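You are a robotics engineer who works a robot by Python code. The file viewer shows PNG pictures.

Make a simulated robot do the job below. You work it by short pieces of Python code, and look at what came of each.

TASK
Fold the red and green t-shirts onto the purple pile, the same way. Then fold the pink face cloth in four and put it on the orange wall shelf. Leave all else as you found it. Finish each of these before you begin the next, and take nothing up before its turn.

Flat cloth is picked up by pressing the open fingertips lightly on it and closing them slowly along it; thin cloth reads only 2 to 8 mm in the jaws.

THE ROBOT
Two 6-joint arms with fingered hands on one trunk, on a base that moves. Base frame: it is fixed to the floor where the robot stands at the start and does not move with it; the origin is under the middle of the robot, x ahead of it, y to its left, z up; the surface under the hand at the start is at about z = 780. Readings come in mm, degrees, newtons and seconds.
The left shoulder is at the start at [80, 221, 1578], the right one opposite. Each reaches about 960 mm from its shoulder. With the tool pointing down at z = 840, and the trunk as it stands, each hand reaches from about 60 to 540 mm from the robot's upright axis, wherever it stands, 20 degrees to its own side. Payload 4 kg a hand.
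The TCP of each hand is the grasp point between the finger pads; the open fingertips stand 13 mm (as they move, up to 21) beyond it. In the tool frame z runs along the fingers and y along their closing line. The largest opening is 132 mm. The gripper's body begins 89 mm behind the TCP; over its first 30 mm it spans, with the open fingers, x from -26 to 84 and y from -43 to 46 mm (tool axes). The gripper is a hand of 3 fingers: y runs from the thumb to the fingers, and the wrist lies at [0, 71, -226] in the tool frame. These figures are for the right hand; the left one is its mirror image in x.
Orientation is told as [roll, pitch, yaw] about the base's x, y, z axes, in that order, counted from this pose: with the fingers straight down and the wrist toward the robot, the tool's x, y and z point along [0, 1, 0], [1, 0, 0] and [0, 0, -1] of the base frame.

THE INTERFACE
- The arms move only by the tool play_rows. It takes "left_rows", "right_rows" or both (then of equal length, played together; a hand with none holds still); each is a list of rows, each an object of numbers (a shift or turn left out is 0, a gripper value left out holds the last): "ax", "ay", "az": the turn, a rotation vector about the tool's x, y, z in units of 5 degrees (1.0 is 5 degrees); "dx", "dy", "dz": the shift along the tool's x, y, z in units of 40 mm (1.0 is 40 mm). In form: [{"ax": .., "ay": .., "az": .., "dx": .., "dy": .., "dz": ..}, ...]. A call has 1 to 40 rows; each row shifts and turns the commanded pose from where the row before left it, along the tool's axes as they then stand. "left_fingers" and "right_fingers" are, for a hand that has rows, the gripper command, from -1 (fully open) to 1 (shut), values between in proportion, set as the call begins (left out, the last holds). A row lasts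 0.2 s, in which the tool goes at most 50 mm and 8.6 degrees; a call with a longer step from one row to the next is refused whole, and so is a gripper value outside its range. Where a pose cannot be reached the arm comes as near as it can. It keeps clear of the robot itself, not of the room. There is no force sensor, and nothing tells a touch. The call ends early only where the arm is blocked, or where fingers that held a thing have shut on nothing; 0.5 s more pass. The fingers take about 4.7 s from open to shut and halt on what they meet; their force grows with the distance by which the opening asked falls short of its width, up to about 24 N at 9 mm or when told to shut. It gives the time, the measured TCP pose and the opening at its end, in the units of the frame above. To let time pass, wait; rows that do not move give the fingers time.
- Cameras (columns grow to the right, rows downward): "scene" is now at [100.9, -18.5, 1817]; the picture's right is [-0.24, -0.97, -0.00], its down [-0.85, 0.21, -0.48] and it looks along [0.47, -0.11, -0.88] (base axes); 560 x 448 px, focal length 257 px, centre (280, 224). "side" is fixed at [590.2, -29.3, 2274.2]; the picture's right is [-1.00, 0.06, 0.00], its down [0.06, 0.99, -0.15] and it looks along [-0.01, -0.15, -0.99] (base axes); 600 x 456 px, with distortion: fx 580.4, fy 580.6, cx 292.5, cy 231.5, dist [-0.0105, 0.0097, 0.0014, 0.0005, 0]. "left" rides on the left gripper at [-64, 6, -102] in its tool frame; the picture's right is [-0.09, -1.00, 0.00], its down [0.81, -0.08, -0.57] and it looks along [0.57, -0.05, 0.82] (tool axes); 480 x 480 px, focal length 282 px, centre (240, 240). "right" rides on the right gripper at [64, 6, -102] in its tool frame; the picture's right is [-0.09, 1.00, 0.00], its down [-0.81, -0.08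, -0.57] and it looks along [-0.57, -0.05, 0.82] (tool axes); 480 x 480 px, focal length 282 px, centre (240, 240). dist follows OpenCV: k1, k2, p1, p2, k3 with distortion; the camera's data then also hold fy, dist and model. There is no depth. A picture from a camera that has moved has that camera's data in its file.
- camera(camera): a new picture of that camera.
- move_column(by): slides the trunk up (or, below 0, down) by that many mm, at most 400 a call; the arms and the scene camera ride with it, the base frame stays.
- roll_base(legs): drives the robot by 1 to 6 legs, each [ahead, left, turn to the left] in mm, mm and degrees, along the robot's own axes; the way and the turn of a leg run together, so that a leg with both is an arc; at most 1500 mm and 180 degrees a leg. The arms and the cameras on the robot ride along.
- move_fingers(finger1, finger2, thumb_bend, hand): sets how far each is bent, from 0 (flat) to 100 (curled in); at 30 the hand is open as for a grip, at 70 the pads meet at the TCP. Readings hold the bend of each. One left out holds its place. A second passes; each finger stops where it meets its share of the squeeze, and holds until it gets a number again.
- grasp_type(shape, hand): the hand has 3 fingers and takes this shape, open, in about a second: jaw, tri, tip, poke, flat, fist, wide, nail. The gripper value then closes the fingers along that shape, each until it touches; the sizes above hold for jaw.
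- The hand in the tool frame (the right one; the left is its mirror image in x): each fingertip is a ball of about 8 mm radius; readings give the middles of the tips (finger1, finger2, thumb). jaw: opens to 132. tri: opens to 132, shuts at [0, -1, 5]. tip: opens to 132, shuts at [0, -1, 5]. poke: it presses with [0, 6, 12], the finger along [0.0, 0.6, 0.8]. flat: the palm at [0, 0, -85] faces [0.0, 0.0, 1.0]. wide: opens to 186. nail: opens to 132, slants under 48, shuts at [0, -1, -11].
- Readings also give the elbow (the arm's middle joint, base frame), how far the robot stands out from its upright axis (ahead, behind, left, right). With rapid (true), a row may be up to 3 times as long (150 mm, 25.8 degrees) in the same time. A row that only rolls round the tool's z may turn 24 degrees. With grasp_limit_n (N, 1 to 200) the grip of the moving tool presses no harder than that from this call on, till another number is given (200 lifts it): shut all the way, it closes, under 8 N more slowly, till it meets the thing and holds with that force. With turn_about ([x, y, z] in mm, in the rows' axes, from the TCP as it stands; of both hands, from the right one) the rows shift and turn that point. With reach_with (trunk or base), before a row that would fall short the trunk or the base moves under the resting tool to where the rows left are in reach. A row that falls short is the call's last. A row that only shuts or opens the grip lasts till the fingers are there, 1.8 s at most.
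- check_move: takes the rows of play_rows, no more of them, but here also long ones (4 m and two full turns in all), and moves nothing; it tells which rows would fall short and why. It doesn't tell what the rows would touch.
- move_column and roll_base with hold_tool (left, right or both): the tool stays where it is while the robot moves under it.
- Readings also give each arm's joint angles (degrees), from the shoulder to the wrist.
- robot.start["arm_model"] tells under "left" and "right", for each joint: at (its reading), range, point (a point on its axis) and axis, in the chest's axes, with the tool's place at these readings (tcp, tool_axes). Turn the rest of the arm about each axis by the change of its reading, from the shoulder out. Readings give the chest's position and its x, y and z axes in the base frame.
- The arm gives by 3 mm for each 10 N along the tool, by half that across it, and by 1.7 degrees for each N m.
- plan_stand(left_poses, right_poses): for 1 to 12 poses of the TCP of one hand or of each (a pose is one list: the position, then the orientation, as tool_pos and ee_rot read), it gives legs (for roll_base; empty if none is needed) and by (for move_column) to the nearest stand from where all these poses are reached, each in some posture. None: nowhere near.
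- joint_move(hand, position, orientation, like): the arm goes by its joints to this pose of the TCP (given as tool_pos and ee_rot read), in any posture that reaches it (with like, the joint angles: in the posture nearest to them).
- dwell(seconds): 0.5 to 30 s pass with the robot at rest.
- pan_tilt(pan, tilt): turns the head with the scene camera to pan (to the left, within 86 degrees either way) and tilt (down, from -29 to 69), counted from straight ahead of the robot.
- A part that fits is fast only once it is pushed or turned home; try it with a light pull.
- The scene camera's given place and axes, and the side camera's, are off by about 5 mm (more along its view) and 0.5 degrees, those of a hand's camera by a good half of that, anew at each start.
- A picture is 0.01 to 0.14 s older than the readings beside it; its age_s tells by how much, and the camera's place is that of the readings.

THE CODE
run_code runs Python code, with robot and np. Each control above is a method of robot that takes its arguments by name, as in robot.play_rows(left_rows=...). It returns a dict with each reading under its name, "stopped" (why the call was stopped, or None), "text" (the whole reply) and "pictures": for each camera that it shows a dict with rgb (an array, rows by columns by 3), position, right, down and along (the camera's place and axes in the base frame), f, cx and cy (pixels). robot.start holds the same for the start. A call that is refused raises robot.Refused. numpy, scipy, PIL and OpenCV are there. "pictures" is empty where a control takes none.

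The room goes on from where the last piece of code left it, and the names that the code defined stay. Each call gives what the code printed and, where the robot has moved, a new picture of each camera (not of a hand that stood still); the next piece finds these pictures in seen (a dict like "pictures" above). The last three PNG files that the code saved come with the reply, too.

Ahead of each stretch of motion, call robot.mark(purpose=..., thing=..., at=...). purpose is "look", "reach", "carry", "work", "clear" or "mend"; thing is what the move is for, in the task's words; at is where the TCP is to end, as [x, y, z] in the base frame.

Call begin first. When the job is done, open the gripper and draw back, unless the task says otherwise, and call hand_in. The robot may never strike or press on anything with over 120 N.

Request:
begin()

```text
The code runs in /workdir/runs/start0.
t: 0.0
left_tool_pos: [557.3, -21.7, 962.2]
left_ee_rot: [0.1, 0.1, 0.0]
left_finger_gap: 131.7
left_shape: jaw
left_bend: [30.0, 30.0, 30.0]
left_fingertips: [[-11.8, 74.6, 4.9], [12.3, 74.3, 4.8], [-0.5, -74.8, 3.8]]
left_joint angles: [-23.9, 42.2, 0.0, 30.9, 16.0, -109.8, 24.3]
left_elbow: [336.0, 107.0, 1325.0]
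right_tool_pos: [337.5, -473.8, 903.0]
right_ee_rot: [0.1, 0.1, 0.0]
right_finger_gap: 131.7
right_shape: jaw
right_bend: [30.0, 30.0, 30.0]
right_fingertips: [[12.1, 74.1, 5.3], [-11.4, 73.7, 5.6], [-0.9, -74.3, 4.2]]
right_joint angles: [37.7, 6.0, 0.0, 77.2, -25.5, -114.4, -41.9]
right_elbow: [141.0, -268.0, 1209.0]
trunk travel left (down, up): [-830.0, 10.0]
robot x, y, heading: [-1.4, 0.3, -0.1]
stands out: [690.0, 290.0, 310.0, 530.0]
chest position: [4.0, -1.9, 1577.4]
chest axes: [[1.0, 0.0, -0.0025], [0.0, 1.0, 0.0012], [0.0025, -0.0012, 1.0]]
head pan, tilt: [-13.8, 61.2]
at 0 s; pictures: scene, right, left, side
```

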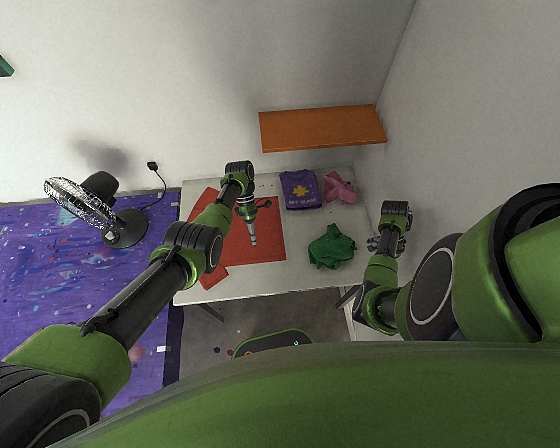

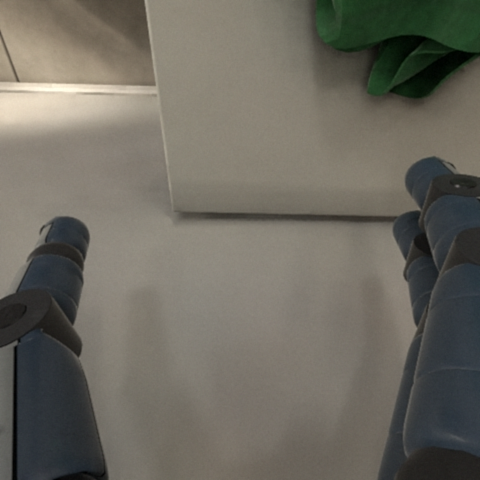

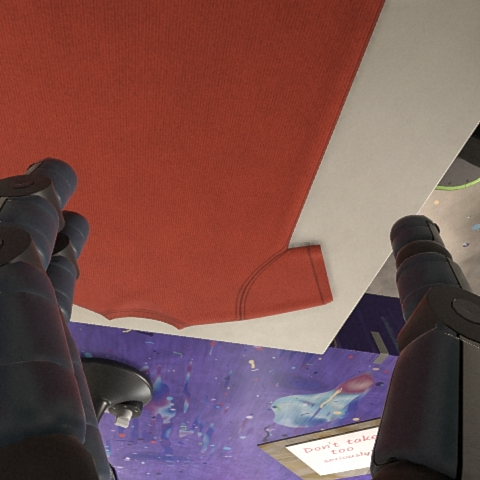

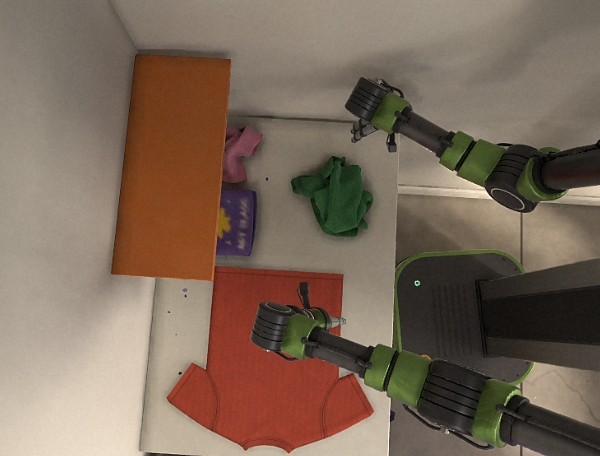

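```python
from PIL import Image
import cv2, json
S=robot.start
print(S.keys())
for k,v in S['pictures'].items():
    print(k,{a:(b if a!='rgb' else b.shape) for a,b in v.items()})
print(S['arm_model'])
def up(img,box,s,name):
    x0,y0,x1,y1=box
    im=Image.fromarray(img[y0:y1,x0:x1]).resize(((x1-x0)*s,(y1-y0)*s),Image.BICUBIC)
    im.save(name)
up(S['pictures']['scene']['rgb'],(160,90,420,320),4,'a.png')
up(S['pictures']['side']['rgb'],(100,40,420,456),3,'b.png')
up(S['pictures']['scene']['rgb'],(270,155,370,225),10,'c.png')
```

```text
dict_keys(['stopped', 'text', 't', 'left_tool_pos', 'left_ee_rot', 'left_finger_gap', 'left_shape', 'left_bend', 'left_fingertips', 'left_joint angles', 'left_elbow', 'right_tool_pos', 'right_ee_rot', 'right_finger_gap', 'right_shape', 'right_bend', 'right_fingertips', 'right_joint angles', 'right_elbow', 'trunk travel left (down, up)', 'robot x, y, heading', 'stands out', 'chest position', 'chest axes', 'head pan, tilt', 'pictures', 'arm_model'])
scene {'position': array([ 100.9,  -18.5, 1817. ]), 'right': array([-2.377e-01, -9.713e-01, -6.000e-04]), 'down': array([-0.8522,  0.2088, -0.4798]), 'along': array([ 0.4662, -0.1135, -0.8774]), 'f': 257.2, 'cx': 280.0, 'cy': 224.0, 'age_s': 0.02, 'rgb': (448, 560, 3)}
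right {'position': array([ 343.4, -409.9, 1004.1]), 'right': array([ 0.9957, -0.0922, -0.0016]), 'down': array([-0.0747, -0.8161,  0.573 ]), 'along': array([-0.0542, -0.5704, -0.8195]), 'f': 281.7, 'cx': 240.0, 'cy': 240.0, 'age_s': 0.04, 'rgb': (480, 480, 3)}
left {'position': array([ 563.4,  -85.8, 1064. ]), 'right': array([-9.956e-01, -9.330e-02,  3.000e-04]), 'down': array([-0.076 ,  0.8133,  0.5769]), 'along': array([-0.0541,  0.5743, -0.8169]), 'f': 281.7, 'cx': 240.0, 'cy': 240.0, 'age_s': 0.02, 'rgb': (480, 480, 3)}
side {'position': array([ 590.2,  -29.3, 2274.2]), 'right': array([-0.9981,  0.0619,  0.    ]), 'down': array([ 0.0611,  0.9861, -0.1547]), 'along': array([-0.0096, -0.1544, -0.988 ]), 'f': 580.4, 'cx': 292.5, 'cy': 231.5, 'fy': 580.6, 'dist': array([-0.0105,  0.0097,  0.0014,  0.0005,  0.    ]), 'model': 'radial', 'age_s': 0.042, 'rgb': (456, 600, 3)}
{'left': {'at': [-23.88, 42.22, 0.0, 30.85, 16.01, -109.75, 24.3], 'range': [[-107.0, 107.0], [-66.0, 124.0], [0.0, 0.0], [2.0, 147.0], [-164.0, 164.0], [-115.0, 115.0], [-172.0, 172.0]], 'point': [[75.7, 222.9, 103.7], [76.0, 222.8, 0.1], [145.3, 192.1, -83.0], [332.8, 109.1, -251.3], [418.6, 71.1, -319.2], [622.2, -19.0, -386.3], [577.4, -19.1, -440.1]], 'axis': [[-0.0025, 0.0012, 1.0], [-0.4048, -0.9144, 0.0001], [0.0, 0.0, 0.0], [-0.4048, -0.9144, 0.0001], [-0.8755, 0.3876, 0.2884], [-0.3163, -0.9111, 0.2642], [0.6396, 0.0009, 0.7687]], 'slides': [False, False, False, False, False, False, False], 'tcp': [552.4, -19.3, -612.2], 'tool_axes': [[0.0, 1.0, -0.0011], [1.0, 0.0, 0.0041], [0.0041, -0.0011, -1.0]]}, 'right': {'at': [37.73, 5.96, 0.0, 77.22, -25.53, -114.41, -41.86], 'range': [[-107.0, 107.0], [-66.0, 124.0], [0.0, 0.0], [2.0, 147.0], [-164.0, 164.0], [-115.0, 115.0], [-172.0, 172.0]], 'point':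 [[75.7, -218.8, 104.2], [76.0, -218.9, 0.6], [85.5, -226.2, -111.3], [137.6, -266.3, -368.2], [220.1, -330.1, -418.6], [402.8, -471.4, -445.6], [358.0, -471.5, -499.4]], 'axis': [[0.0025, -0.0012, -1.0], [-0.6119, -0.7909, -0.0006], [0.0, 0.0, 0.0], [-0.6119, -0.7909, -0.0006], [0.7856, -0.6078, -0.1161], [-0.5128, -0.7445, 0.4276], [-0.64, -0.0005, -0.7684]], 'slides': [False, False, False, False, False, False, False], 'tcp': [332.9, -471.6, -671.5], 'tool_axes': [[0.0, 1.0, -0.0006], [1.0, 0.0, 0.0036], [0.0036, -0.0006, -1.0]]}}
at 0 s; pictures: a.png, b.png, c.png
```

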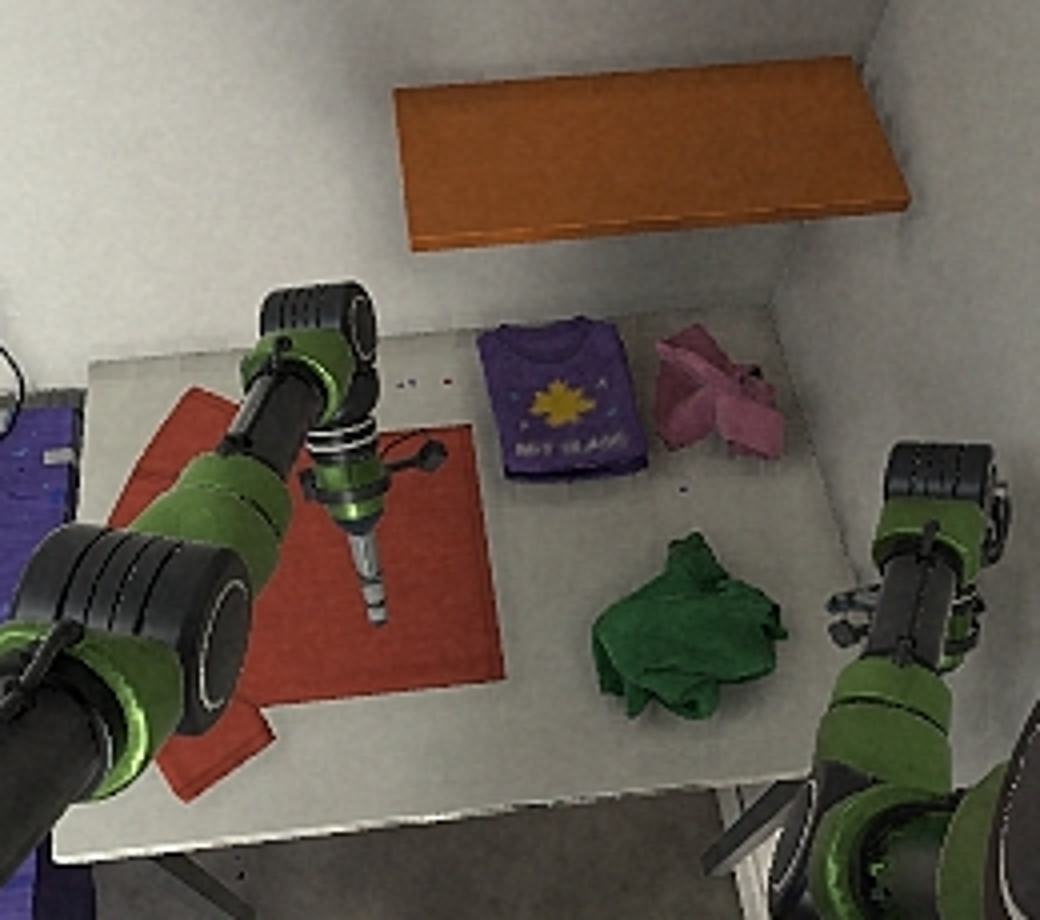

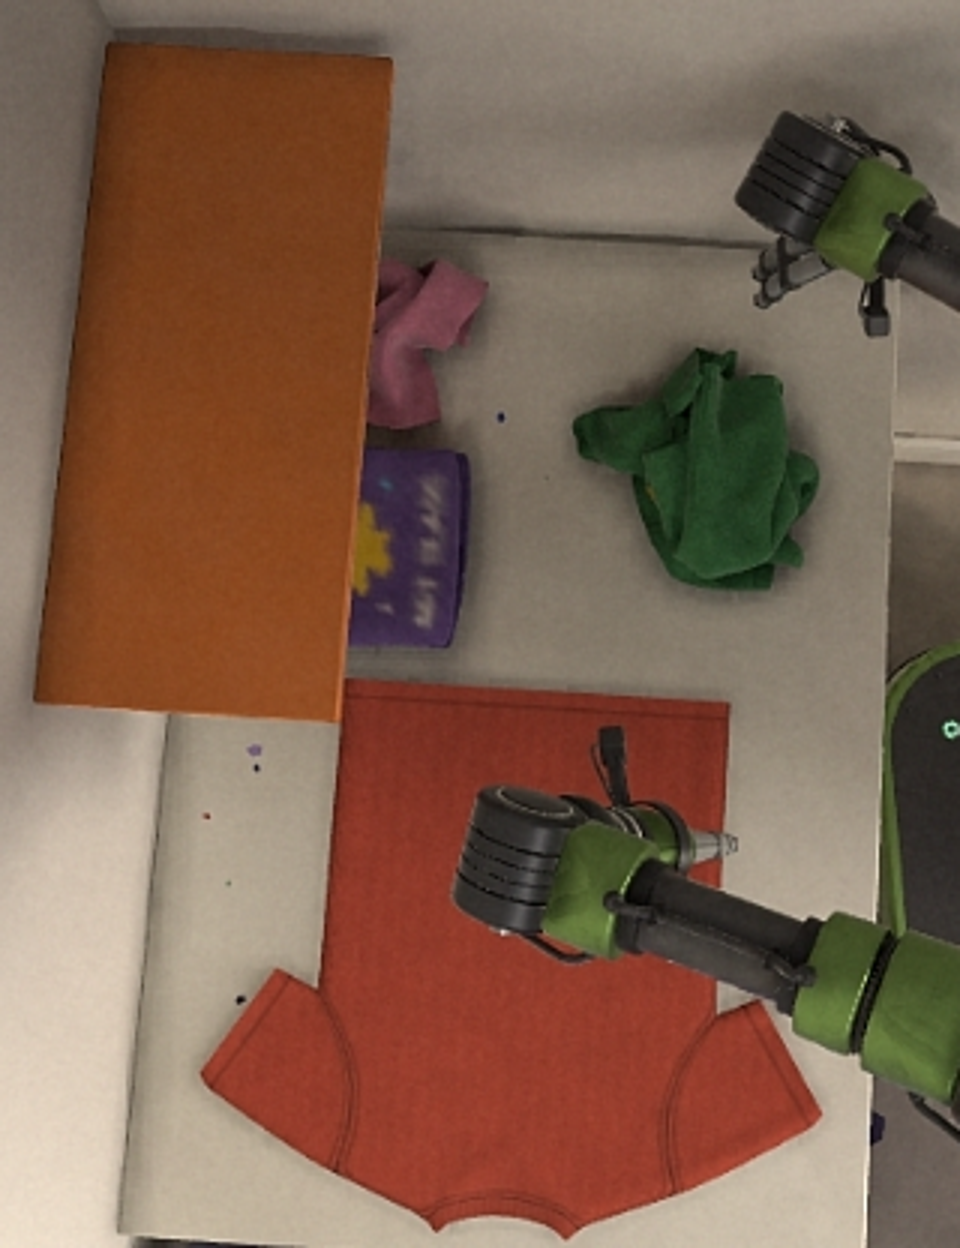

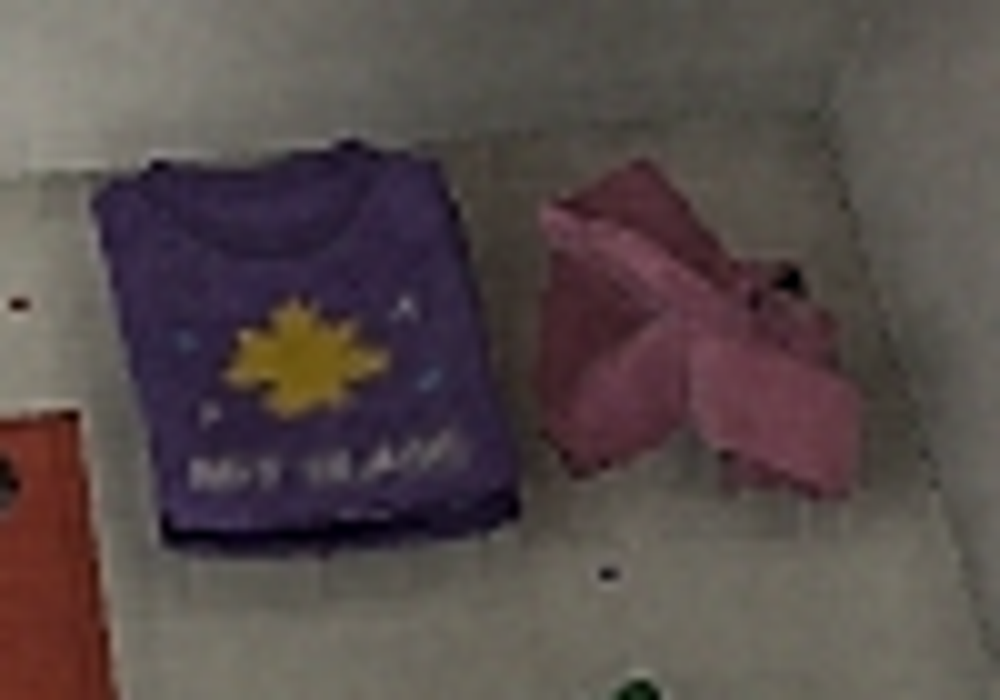

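```python
def proj(cam,P):
    P=np.asarray(P,float)
    d=P-cam['position']
    x=d@cam['right'];y=d@cam['down'];z=d@cam['along']
    u=x/z;v=y/z
    if 'dist' in cam:
        k1,k2,p1,p2,k3=cam['dist'];r2=u*u+v*v
        rad=1+k1*r2+k2*r2**2+k3*r2**3
        u,v=u*rad+2*p1*u*v+p2*(r2+2*u*u), v*rad+p1*(r2+2*v*v)+2*p2*u*v
    return np.stack([cam['cx']+cam['f']*u,cam['cy']+cam.get('fy',cam['f'])*v],-1),z
def ray(cam,u,v):
    x=(u-cam['cx'])/cam['f'];y=(v-cam['cy'])/cam.get('fy',cam['f'])
    if 'dist' in cam:
        K=np.array([[cam['f'],0,cam['cx']],[0,cam['fy'],cam['cy']],[0,0,1]])
        x,y=cv2.undistortPoints(np.array([[[u,v]]],float),K,np.array(cam['dist']))[0,0]
    d=cam['along']+x*cam['right']+y*cam['down']
    return d/np.linalg.norm(d)
def onz(cam,u,v,z=780):
    d=ray(cam,u,v);t=(z-cam['position'][2])/d[2]
    return cam['position']+t*d
def tri(obs):
    A=np.zeros((3,3));b=np.zeros(3)
    for cam,u,v in obs:
        d=ray(cam,u,v);M=np.eye(3)-np.outer(d,d);A+=M;b+=M@cam['position']
    p=np.linalg.solve(A,b)
    return p,[np.round(proj(c,p)[0]-[u,v],1) for c,u,v in obs]
from PIL import ImageDraw
def ortho(cam,name=None,z=780,xr=(250,1050),yr=(-620,540),s=1.0,grid=100,gain=1.0):
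    # picture: up = +x, left = +y
    xs=np.arange(xr[1],xr[0],-1/s);ys=np.arange(yr[1],yr[0],-1/s)
    X,Y=np.meshgrid(xs,ys,indexing='ij')
    P=np.stack([X,Y,np.full_like(X,z)],-1)
    uv,dep=proj(cam,P)
    uv[dep<1]=-100
    im=cv2.remap(cam['rgb'],uv[...,0].astype('f4'),uv[...,1].astype('f4'),cv2.INTER_CUBIC)
    if gain!=1: im=np.clip(im.astype(float)*gain,0,255).astype('u1')
    if name:
        I=Image.fromarray(im);D=ImageDraw.Draw(I,'RGBA')
        if grid:
            for x in range(int(np.ceil(xr[0]/grid)*grid),int(xr[1])+1,grid):
                r=(xr[1]-x)*s;D.line([(0,r),(I.width,r)],fill=(0,255,255,70));D.text((2,r),str(x),fill=(255,255,0))
            for y in range(int(np.ceil(yr[0]/grid)*grid),int(yr[1])+1,grid):
                c=(yr[1]-y)*s;D.line([(c,0),(c,I.height)],fill=(0,255,255,70));D.text((c+2,2),str(y),fill=(255,255,0))
        I.save(name)
    return im
P=S['pictures']
ortho(P['side'],'a.png');ortho(P['scene'],'b.png');ortho(P['left'],'c.png')
```

```text
at 0 s; pictures: a.png, b.png, c.png
```

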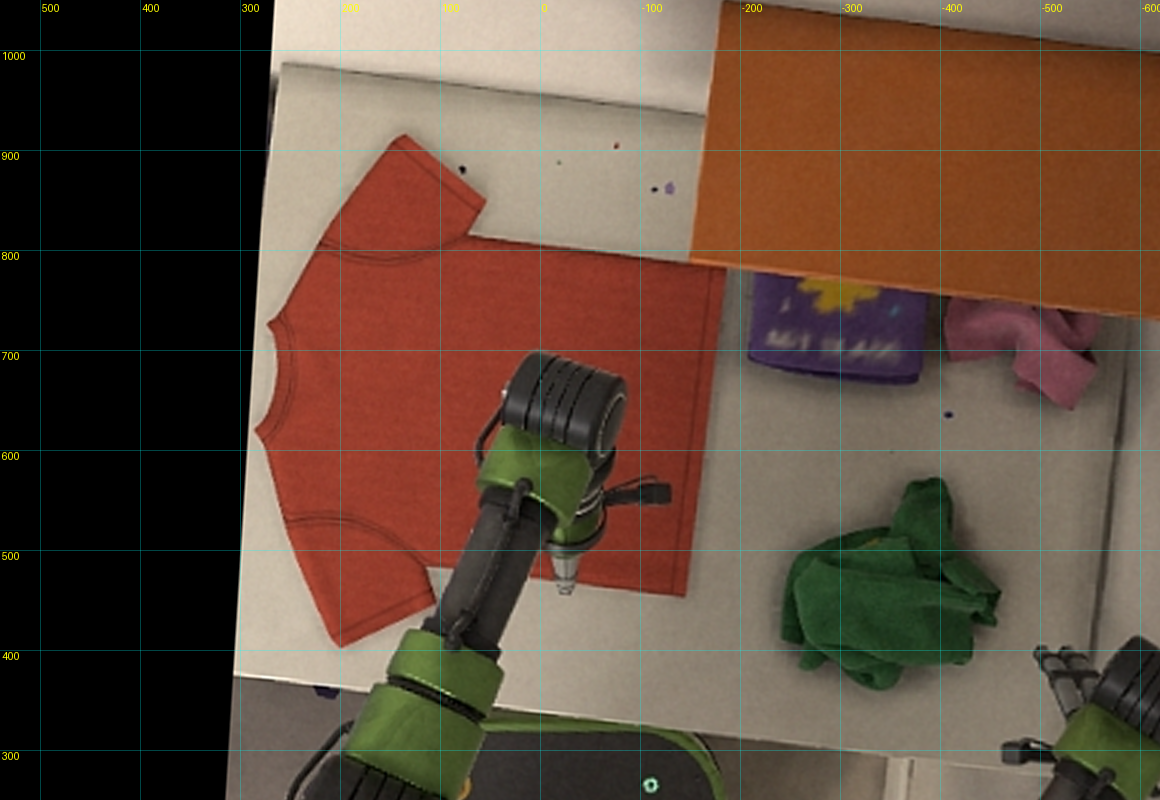

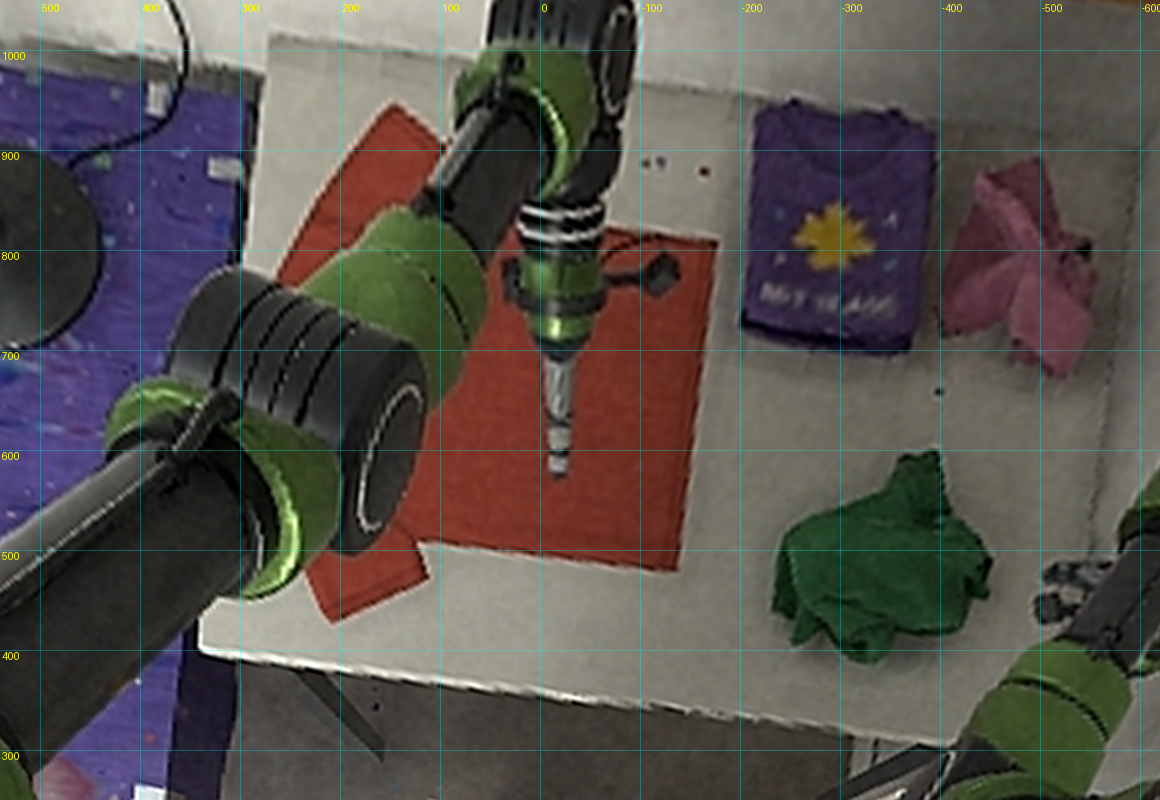

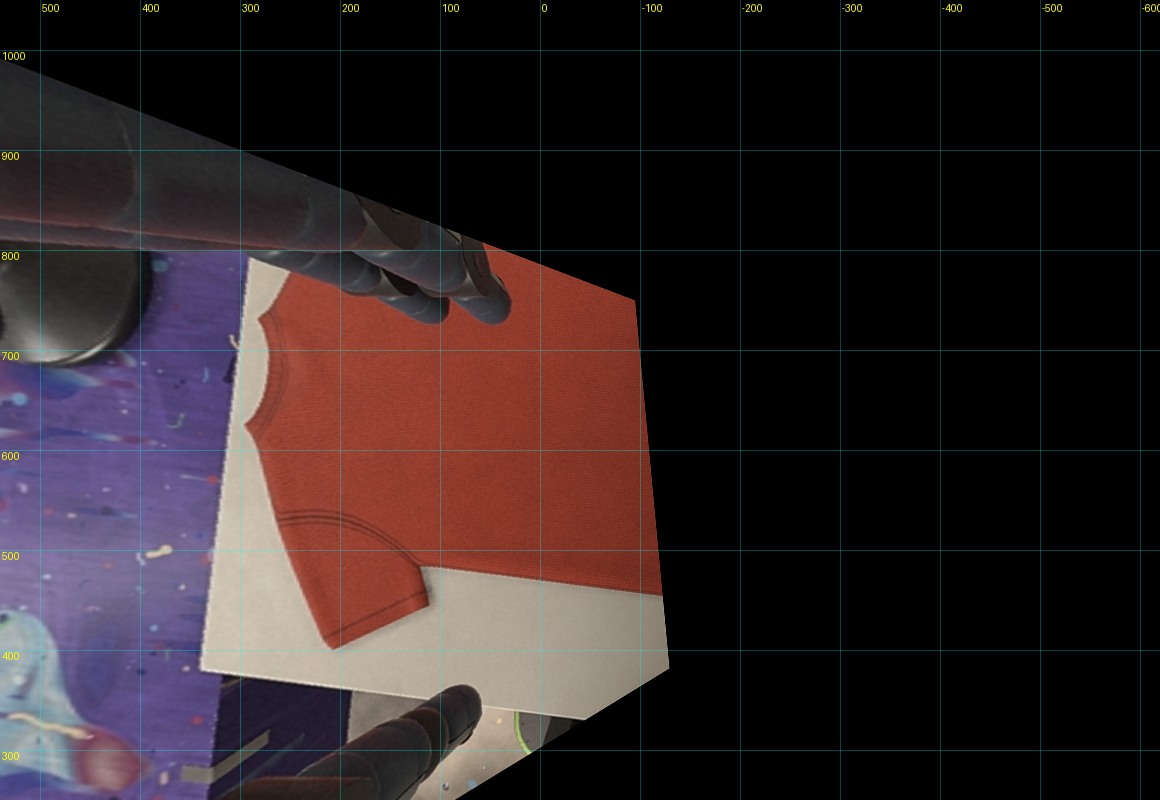

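```python
def zoom(img,box,s,name,step=10,gain=1.0):
    x0,y0,x1,y1=box
    a=img[y0:y1,x0:x1]
    if gain!=1:a=np.clip(a.astype(float)*gain,0,255).astype('u1')
    I=Image.fromarray(a).resize((int((x1-x0)*s),int((y1-y0)*s)),Image.BICUBIC)
    D=ImageDraw.Draw(I,'RGBA')
    if step:
        for x in range(-(-x0//step)*step,x1,step):
            c=(x-x0+.5)*s;D.line([(c,0),(c,I.height)],fill=(0,255,255,45));D.text((c+2,2),str(x),fill=(255,255,0))
        for y in range(-(-y0//step)*step,y1,step):
            c=(y-y0+.5)*s;D.line([(0,c),(I.width,c)],fill=(0,255,255,45));D.text((2,c+2),str(y),fill=(255,255,0))
    I.save(name)
zoom(P['scene']['rgb'],(165,95,400,315),5,'a.png')
zoom(P['side']['rgb'],(100,200,410,456),4,'b.png')
zoom(P['right']['rgb'],(130,0,480,240),3,'c.png',step=20,gain=1.5)
```

```text
at 0 s; pictures: a.png, b.png, c.png
```

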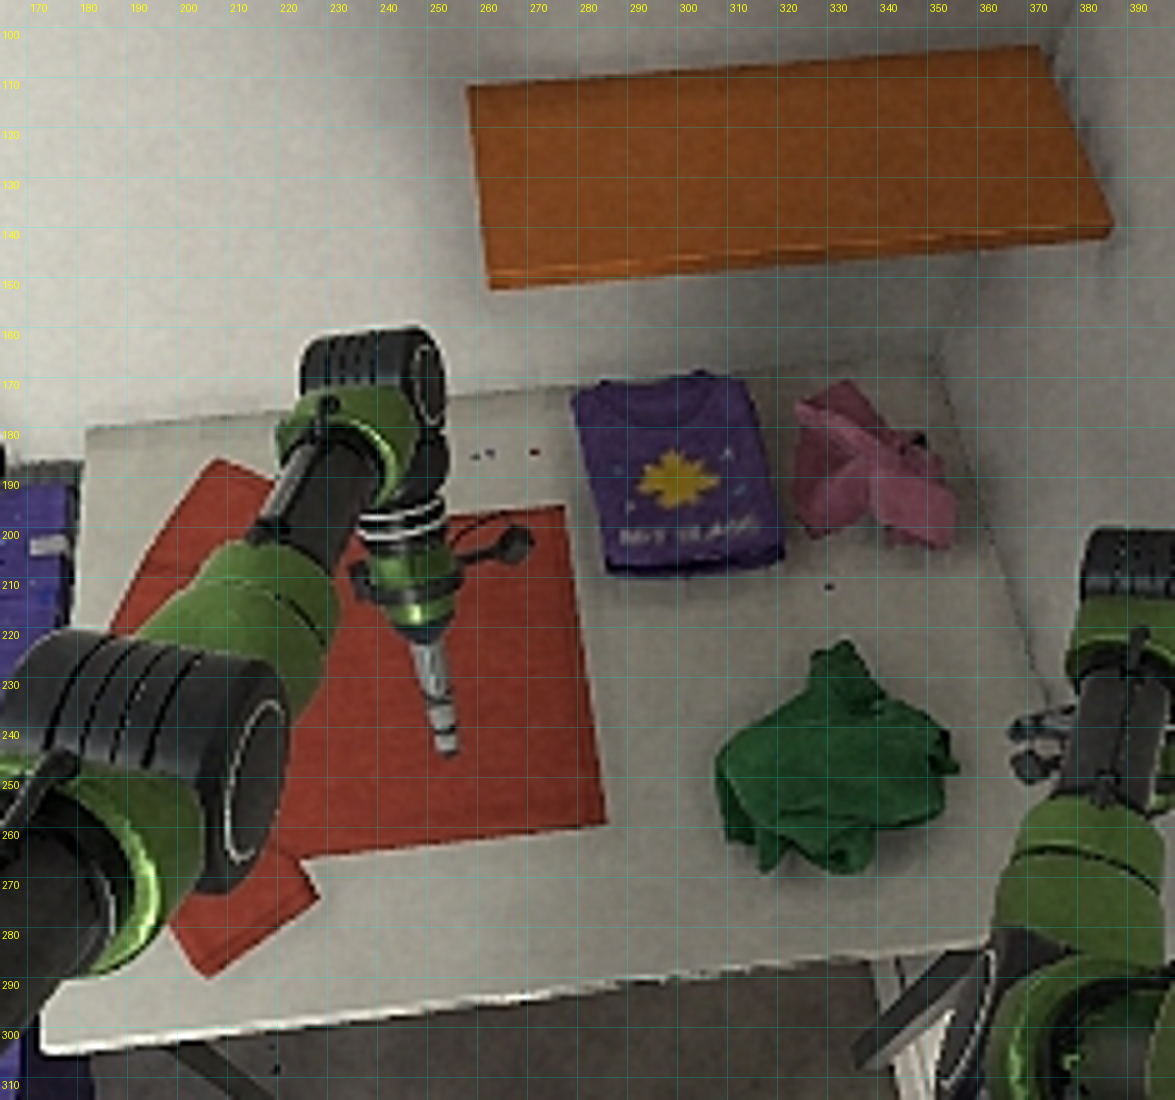

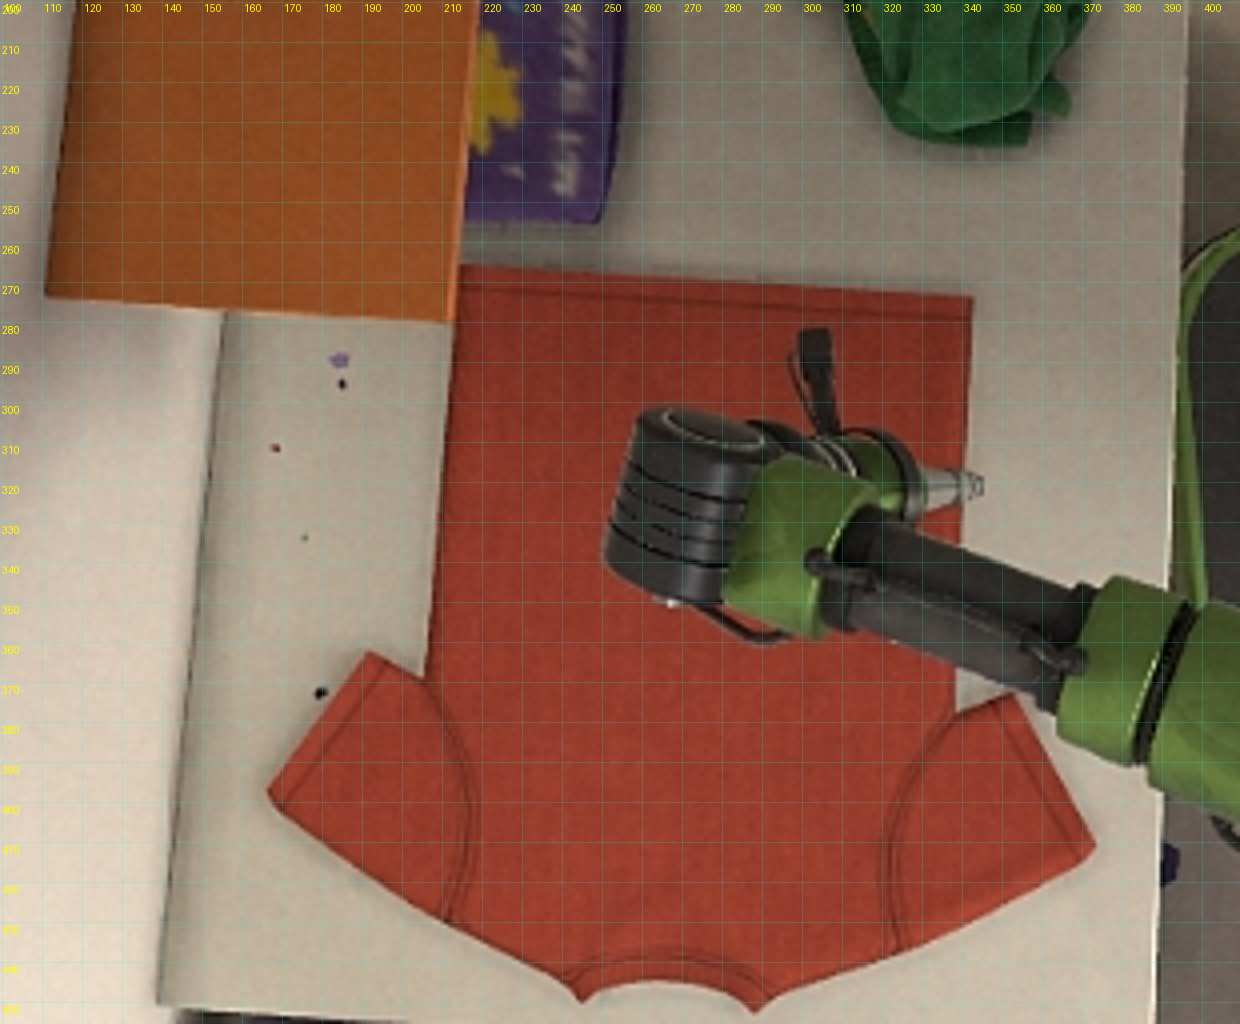

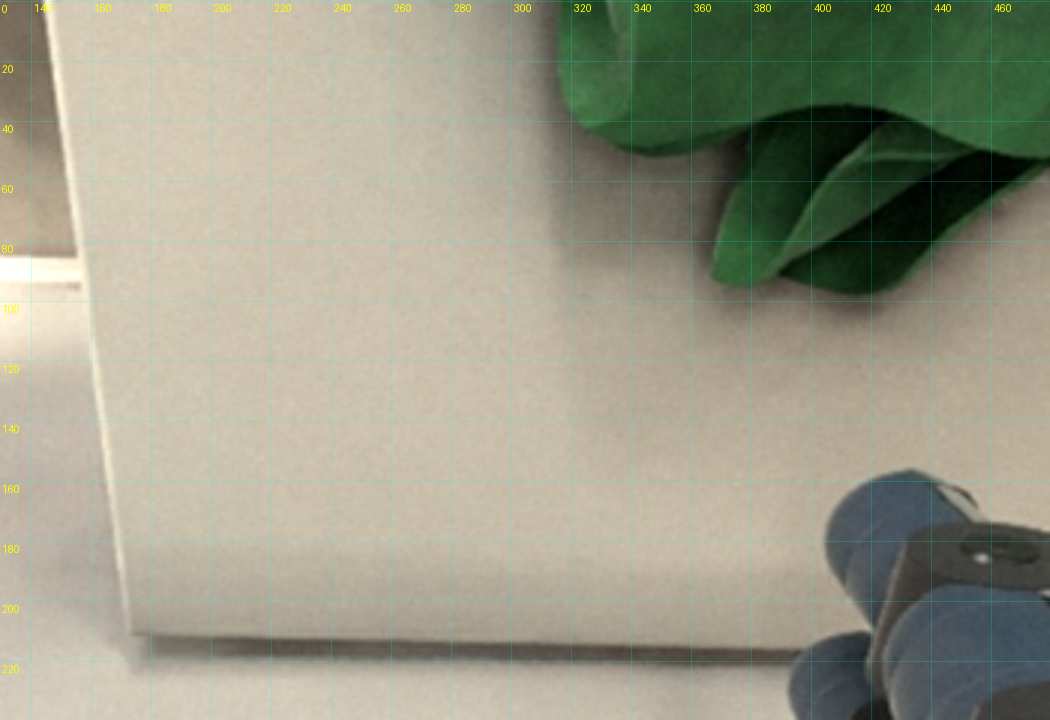

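```python
from scipy.optimize import least_squares
from scipy.spatial.transform import Rotation as Rot
def adj(cam,p):
    # p: shift (camera axes, mm), turn (camera axes, deg)
    c=dict(cam);M=np.stack([cam['right'],cam['down'],cam['along']],1)
    U_,_,V_=np.linalg.svd(M);M=U_@V_
    c['position']=cam['position']+M@p[:3]
    M2=M@Rot.from_rotvec(np.radians(p[3:6])).as_matrix()
    c['right'],c['down'],c['along']=M2.T
    return c
pts={
'hemN':(1,dict(scene=(285.7,259.3),side=(342.7,273.6))),
'slF':(1,dict(scene=(208,186),side=(166,397.3))),
'slN':(1,dict(scene=(206,290.3),side=(373.5,410.5),left=(332.5,302))),
'slN2':(1,dict(scene=(228.6,274.2),side=(352.8,372.4),left=(320.5,245))),
'pitN':(1,dict(scene=(224.6,266.5),side=(338.3,377.5),left=(288,249))),
'nkN':(1,dict(side=(288,453),left=(181,329))),
'nkF':(1,dict(side=(244.8,450),left=(106,320))),
'tBL':(0,dict(scene=(181.8,180),side=(138.5,450))),
'tFL':(0,dict(scene=(172.5,303.3),left=(324,353))),
'c1':(0,dict(scene=(259.6,186),side=(184.8,295.4))),
'c2':(0,dict(scene=(262.6,185.3),side=(184.2,289.3))),
'c3':(0,dict(scene=(330.3,211.8),side=(266.5,178.8))),
'sFL':(2,dict(scene=(262.2,149.3),side=(211,279.8))),
'sBL':(2,dict(scene=(258,111.8),side=(110.5,273.3))),
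'sFR':(2,dict(scene=(387,139),side=(229.5,59))),
'sBR':(2,dict(scene=(372.3,103.3),side=(135.5,54.3))),
}
names=list(pts);cn=['scene','side','left']
X0=np.array([tri([(P[c],*uv) for c,uv in pts[n][1].items()])[0] for n in names])
def res(x):
    cams={c:adj(P[c],x[6*i:6*i+6]) for i,c in enumerate(cn)}
    zt,zs=x[18:20];X=x[20:].reshape(-1,3);r=[]
    for n,p in zip(names,X):
        k,o=pts[n]
        for c,uv in o.items(): r+=list((proj(cams[c],p)[0]-uv)/(0.5 if c!='left' else 1.2))
        r.append((p[2]-[zt,zt+3,zs][k])/[0.5,2,0.5][k])
    for i,c in enumerate(cn):
        s=1 if c!='left' else .55
        r+=list(x[6*i:6*i+3]/(np.array([4,4,7])*s))+list(x[6*i+3:6*i+6]/(0.45*s))
    r.append((zt-780)/4)
    return np.array(r)
sol=least_squares(res,np.r_[np.zeros(18),780,1200,X0.ravel()])
print(sol.cost,np.round(sol.x[:20],2))
for n,p in zip(names,sol.x[20:].reshape(-1,3)):print(n,np.round(p,1))
CAL={c:sol.x[6*i:6*i+6] for i,c in enumerate(cn)};CAL['right']=np.zeros(6)
print('tFR',onz(P['right'],174,211),onz(P['right'],145,0),onz(P['right'],393,216))
sd=adj(P['side'],CAL['side']);sc=adj(P['scene'],CAL['scene'])
print(onz(sd,396,195),onz(sd,387.5,450),onz(sd,398.7,135),onz(sd,273,117.5),onz(sd,350,121))
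print('shelf underside',tri([(sc,262.5,152.3),(sd,213,280)]))
```

```text
10.427552207187746 [ 1.45000e+00  3.58000e+00 -5.79000e+00 -5.60000e-01  4.40000e-01
 -1.90000e-01 -2.70000e-01 -4.00000e-01  2.30000e+00 -1.50000e-01
 -9.00000e-02  5.00000e-02 -1.25000e+00 -4.30000e-01  2.81000e+00
 -4.00000e-02 -1.00000e-01 -6.00000e-02  7.84040e+02  1.14949e+03]
hemN [ 457.5 -141.3  787.3]
slF [918.1 137.1 787.2]
slN [407.1 201.  787.7]
slN2 [450.5 105.5 788. ]
pitN [487.7 115.9 787.5]
nkN [623.3 287.6 785.9]
nkF [730.2 273.6 787.5]
tBL [989.8 259.  784. ]
tFL [385.6 332.5 784. ]
c1 [ 863.  -111.3  784. ]
c2 [ 864.  -126.9  784. ]
c3 [ 638.2 -403.1  784. ]
sFL [ 744.5 -118.4 1149.5]
sBL [ 938.6 -143.2 1149.5]
sFR [ 688.5 -568.3 1149.5]
sBR [ 881.3 -592.  1149.5]
tFR [ 271.99476928 -528.51569848  780.        ] [ 287.45025207 -383.15724008  780.        ] [ 470.49841646 -551.94920731  780.        ]
[ 301.20457015 -339.14877524  780.        ] [379.50148907 297.22775851 780.        ] [ 279.21430703 -501.85940392  780.        ] [ 611.47358074 -571.69558082  780.        ] [ 405.96795689 -548.87957352  780.        ]
shelf underside (array([ 742.51247943, -118.86457331, 1136.38892514]), [array([-0.1,  0. ]), array([ 0. , -0.1])])
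at 0 s; pictures: none, as the robot has not moved
```

```python
TH=np.radians(-7.0)
RT=Rot.from_euler('z',TH).as_matrix()   # table -> base
def T2B(p): return np.asarray(p,float)@RT.T
def B2T(p): return np.asarray(p,float)@RT
def camT(pic,name):
    c=adj(pic,CAL[name])
    for k in('position','right','down','along'): c[k]=B2T(c[k])
    return c
ZT=782
def ot(pic,cam,name,z=None,ur=(300,980),vr=(-520,400),s=1.2,grid=50,gain=1.0):
    return ortho(camT(pic,cam),name,z=ZT+3 if z is None else z,xr=ur,yr=vr,s=s,grid=grid,gain=gain)
ot(P['side'],'side','a.png');ot(P['scene'],'scene','b.png')
sc=camT(P['scene'],'scene');sd=camT(P['side'],'side')
print('pile near-left top',tri([(sc,286,205.5),(sd,247,254.5)]))
print('sun',tri([(sc,300,190.5),(sd,217,221)]))
print('legs',onz(sc,224,322,0),onz(sc,336,306,0),onz(sc,200,305,0))
R0=np.array([[0,1,0],[1,0,0],[0,0,-1]],float).T
def rpy2R(e): return Rot.from_euler('xyz',e,degrees=True).as_matrix()@R0
def R2rpy(R): return Rot.from_matrix(R@R0.T).as_euler('xyz',degrees=True)
AM=S['arm_model']
JI=[0,1,3,4,5,6]
def rodr(a,t):
    K=np.array([[0,-a[2],a[1]],[a[2],0,-a[0]],[-a[1],a[0],0]]);return np.eye(3)+np.sin(t)*K+(1-np.cos(t))*K@K
MD={}
for h in AM:
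    m=AM[h];ax=np.array(m['axis'])[JI];ax/=np.linalg.norm(ax,axis=1)[:,None]
    MD[h]=dict(at=np.array(m['at'])[JI],rng=np.array(m['range'])[JI],pt=np.array(m['point'])[JI],ax=ax,tcp=np.array(m['tcp']),R=Rot.from_matrix(np.array(m['tool_axes']).T).as_matrix())
def fk(h,q):
    m=MD[h];R=np.eye(3);t=np.zeros(3);ps=[];axs=[]
    for i in range(6):
        p=R@m['pt'][i]+t;a=R@m['ax'][i];ps.append(p);axs.append(a)
        Q=rodr(a,np.radians(q[i]-m['at'][i]));R=Q@R;t=Q@(t-p)+p
    return R@m['tcp']+t,R@m['R'],np.array(ps),np.array(axs)
def ik(h,p,R,q0,it=60):
    q=np.array(q0,float)
    for _ in range(it):
        pp,RR,ps,axs=fk(h,q)
        e=np.r_[p-pp,200*Rot.from_matrix(R@RR.T).as_rotvec()]
        if np.linalg.norm(e)<.2:break
        J=np.vstack([np.cross(axs,pp-ps).T,200*axs.T])
        dq=np.degrees(J.T@np.linalg.solve(J@J.T+25*np.eye(6),e))
        dq*=min(1,20/np.abs(dq).max());q+=dq
        q[2]=max(q[2],1)
    return q,np.linalg.norm(e)
print(fk('left',MD['left']['at'])[:2])
```

```text
pile near-left top (array([ 715.83472041, -115.47902159,  824.41356728]), [array([-0.1,  0. ]), array([ 0. , -0.2])])
sun (array([ 799.52660531, -196.06317797,  812.62255854]), [array([ 0.3, -0. ]), array([-0.1,  0.6])])
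legs [368.58798548 322.0822052    0.        ] [ 382.60890545 -442.33980332    0.        ] [498.12778856 483.36384501   0.        ]
(array([ 552.4,  -19.3, -612.2]), array([[ 2.25496952e-06,  9.99991595e-01,  4.09996306e-03],
       [ 9.99999395e-01,  2.25496952e-06, -1.09999009e-03],
       [-1.09999009e-03,  4.09996306e-03, -9.99990990e-01]]))
at 0 s; pictures: a.png, b.png
```

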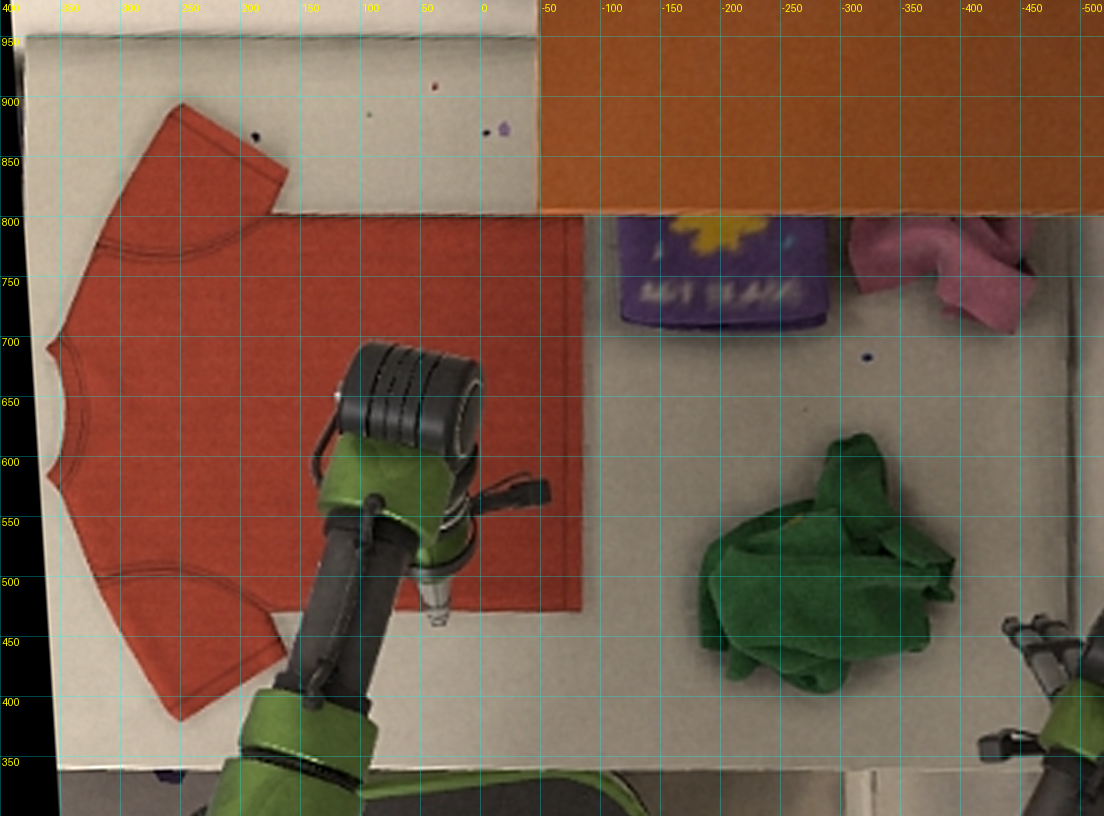

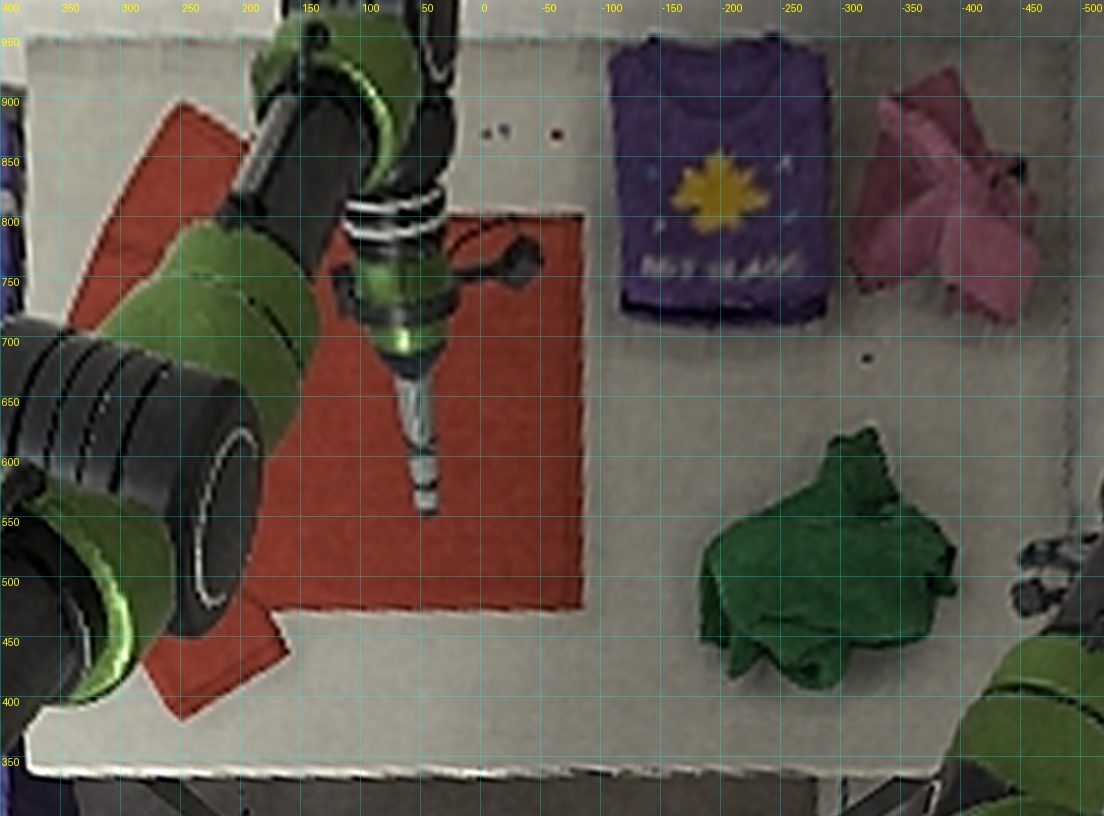

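```python
def ori(yaw=0,lu=0,lv=0):
    # table frame; fingers lean by lu toward +u and lv toward +v (deg)
    return Rot.from_rotvec(np.radians([lv,-lu,0])).as_matrix()@Rot.from_euler('z',yaw,degrees=True).as_matrix()@R0
def stand(u,v,hd,z):
    Rc=Rot.from_euler('z',hd,degrees=True).as_matrix()
    return np.array([u,v,z])+Rc@[5,0,0],Rc
def spheres(h,q,ch):
    p,R,ps,axs=fk(h,q);sx=1 if h=='right' else -1
    L=[]
    sh,el,wr=ps[1],ps[2],ps[4]
    for t in np.linspace(0.3,1,5):L.append((sh+(el-sh)*t,62,'upper'))
    for t in np.linspace(0.15,.85,6):L.append((el+(wr-el)*t,48 if t<.45 or t>.75 else 34,'fore'))
    L+=[(wr+axs[4]*22,50,'wrist'),(wr-axs[4]*22,50,'wrist'),(ps[5],42,'flange')]
    for a,r,n in[([0,0,-130],44,'palm'),([0,0,-100],40,'palm'),([64*sx,6,-112],24,'cam'),([60*sx,10,-140],20,'cam'),([0,35,-55],20,'fing'),([0,-35,-55],16,'fing')]:
        L.append((p+R@np.array(a,float),r,n))
    return [(ch[0]+ch[1]@c,r,n) for c,r,n in L]
def boxd(c,lo,hi):
    d=np.maximum(np.maximum(np.array(lo)-c,c-np.array(hi)),0);return np.linalg.norm(d)
OBS=dict(shelf=([751,-484,1128],[960,-25,1151]),back=([949,-600,0],[1100,2000,3000]),rwall=([-2000,-700,0],[1100,-497,3000]),table=([340,-492,755],[950,378,782]))
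def clear(sp):
    return min((round(boxd(c,*b)-r),n+'-'+k) for c,r,n in sp for k,b in OBS.items())
def inlim(h,q,m=2):
    r=MD[h]['rng'];return bool(np.all(q>=r[:,0]+m)&np.all(q<=r[:,1]-m))
def solve_all(h,p,R,ch):
    pc=ch[1].T@(np.asarray(p,float)-ch[0]);Rc=ch[1].T@R;out=[]
    for j5 in(0,90,-90):
      for j6 in(-70,70):
        q,e=ik(h,pc,Rc,[0,20,70,j5,j6,0])
        q=(q+180)%360-180
        if e<1 and not any(np.abs(q-o).max()<3 for o in out):out.append(q)
    return [q for q in out if inlim(h,q)]
ch=stand(90,60,0,1330)
Ls=[(400,245,795),(550,245,930),(700,245,800),(875,245,795),(724,245,930),(570,245,805)]
Rs=[(485,-70,795),(550,-70,860),(620,-70,800),(790,-70,795),(724,-70,860),(660,-70,805)]
for h,PS in(('left',Ls),('right',Rs)):
    for yaw in range(-180,180,30):
        s=''
        for p in PS:
            qs=solve_all(h,p,ori(yaw),ch)
            qs=[q for q in qs if q[4]<0] or qs
            s+=' | '+(('%4d %4d %4d c%4d'%(qs[0][3],qs[0][4],qs[0][5],clear([x for x in spheres(h,qs[0],ch) if x[2]!='fing'])[0])) if qs else ' '*9+'-'+' '*10)
        print(h[0],'%4d'%yaw,s)
```

```text
l -180  |   -9  -61 -164 c  73 |          -           |          -           |          -           |          -           |          -          
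l -150  |  -32  -77 -126 c  73 |  -26  -99 -149 c 152 |  -25  -72 -140 c  78 |  -31  -47 -128 c  30 |  -23  -89 -148 c 160 |  -26  -78 -139 c  83
l -120  |  -40  -98 -101 c  73 |  -42 -112 -127 c 142 |  -37  -87 -112 c  78 |          -           |  -38 -101 -123 c 149 |  -38  -95 -113 c  83
l  -90  |          -           |          -           |  -40 -104  -87 c  78 |          -           |          -           |          -          
l  -60  |          -           |          -           |          -           |          -           |          -           |          -          
l  -30  |          -           |          -           |          -           |          -           |          -           |          -          
l    0  |          -           |          -           |          -           |          -           |          -           |          -          
l   30  |          -           |          -           |          -           |          -           |          -           |          -          
l   60  |          -           |          -           |          -           |          -           |          -           |          -          
l   90  |   41 -106   93 c  73 |          -           |   40 -100   93 c  78 |          -           |   43 -112  105 c 137 |   41 -107   98 c  83
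l  120  |   36  -85  115 c  73 |   37 -107  135 c 144 |   35  -83  119 c  78 |          -           |   35  -97  129 c 149 |   35  -89  122 c  83
l  150  |   20  -65  148 c  73 |   18  -95  158 c 155 |   19  -69  149 c  78 |   26  -46  137 c  23 |   18  -87  155 c 157 |   19  -74  150 c  83
r -180  |  -13  -68 -159 c  73 |  -10  -80 -165 c 138 |   -9  -68 -166 c  78 |   -6  -57 -169 c  59 |   -6  -73 -169 c  53 |   -8  -68 -167 c  83
r -150  |   12  -67  161 c  73 |   13  -80  162 c 138 |   14  -70  157 c  78 |   17  -59  151 c  54 |   15  -75  157 c  46 |   15  -70  156 c  83
r -120  |   31  -82  128 c  73 |   32  -92  133 c 138 |   32  -83  126 c  78 |   34  -72  118 c  45 |   32  -86  128 c  24 |   32  -82  126 c  83
r  -90  |   40 -101  103 c  73 |   42 -109  110 c 138 |   40 -100  101 c  78 |   40  -86   89 c  43 |   41 -101  102 c  -7 |   40  -99  100 c  77
r  -60  |          -           |          -           |          -           |          -           |          -           |          -          
r  -30  |          -           |          -           |          -           |          -           |          -           |          -          
r    0  |          -           |          -           |          -           |          -           |          -           |          -          
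r   30  |          -           |          -           |          -           |          -           |          -           |          -          
r   60  |          -           |          -           |          -           |          -           |          -           |          -          
r   90  |          -           |          -           |          -           |  -38  -92  -72 c  44 |  -41 -111  -87 c -11 |  -40 -110  -84 c  72
r  120  |  -40 -102 -102 c  73 |  -41 -107 -113 c 138 |  -39  -96 -107 c  78 |  -38  -80 -102 c  44 |  -38  -95 -112 c  18 |  -39  -94 -108 c  83
r  150  |  -32  -83 -126 c  73 |  -30  -91 -136 c 138 |  -28  -79 -133 c  78 |  -28  -65 -132 c  49 |  -26  -81 -138 c  43 |  -28  -78 -134 c  83
at 0 s; pictures: none, as the robot has not moved
```

```python
zoom(P['left']['rgb'],(80,210,360,370),4,'a.png',step=0,gain=1.3)
zoom(P['side']['rgb'],(280,140,390,250),9,'b.png',step=0,gain=1.8)
zoom(P['right']['rgb'],(300,0,480,120),6,'c.png',step=0,gain=2.2)
```

```text
at 0 s; pictures: a.png, b.png, c.png
```

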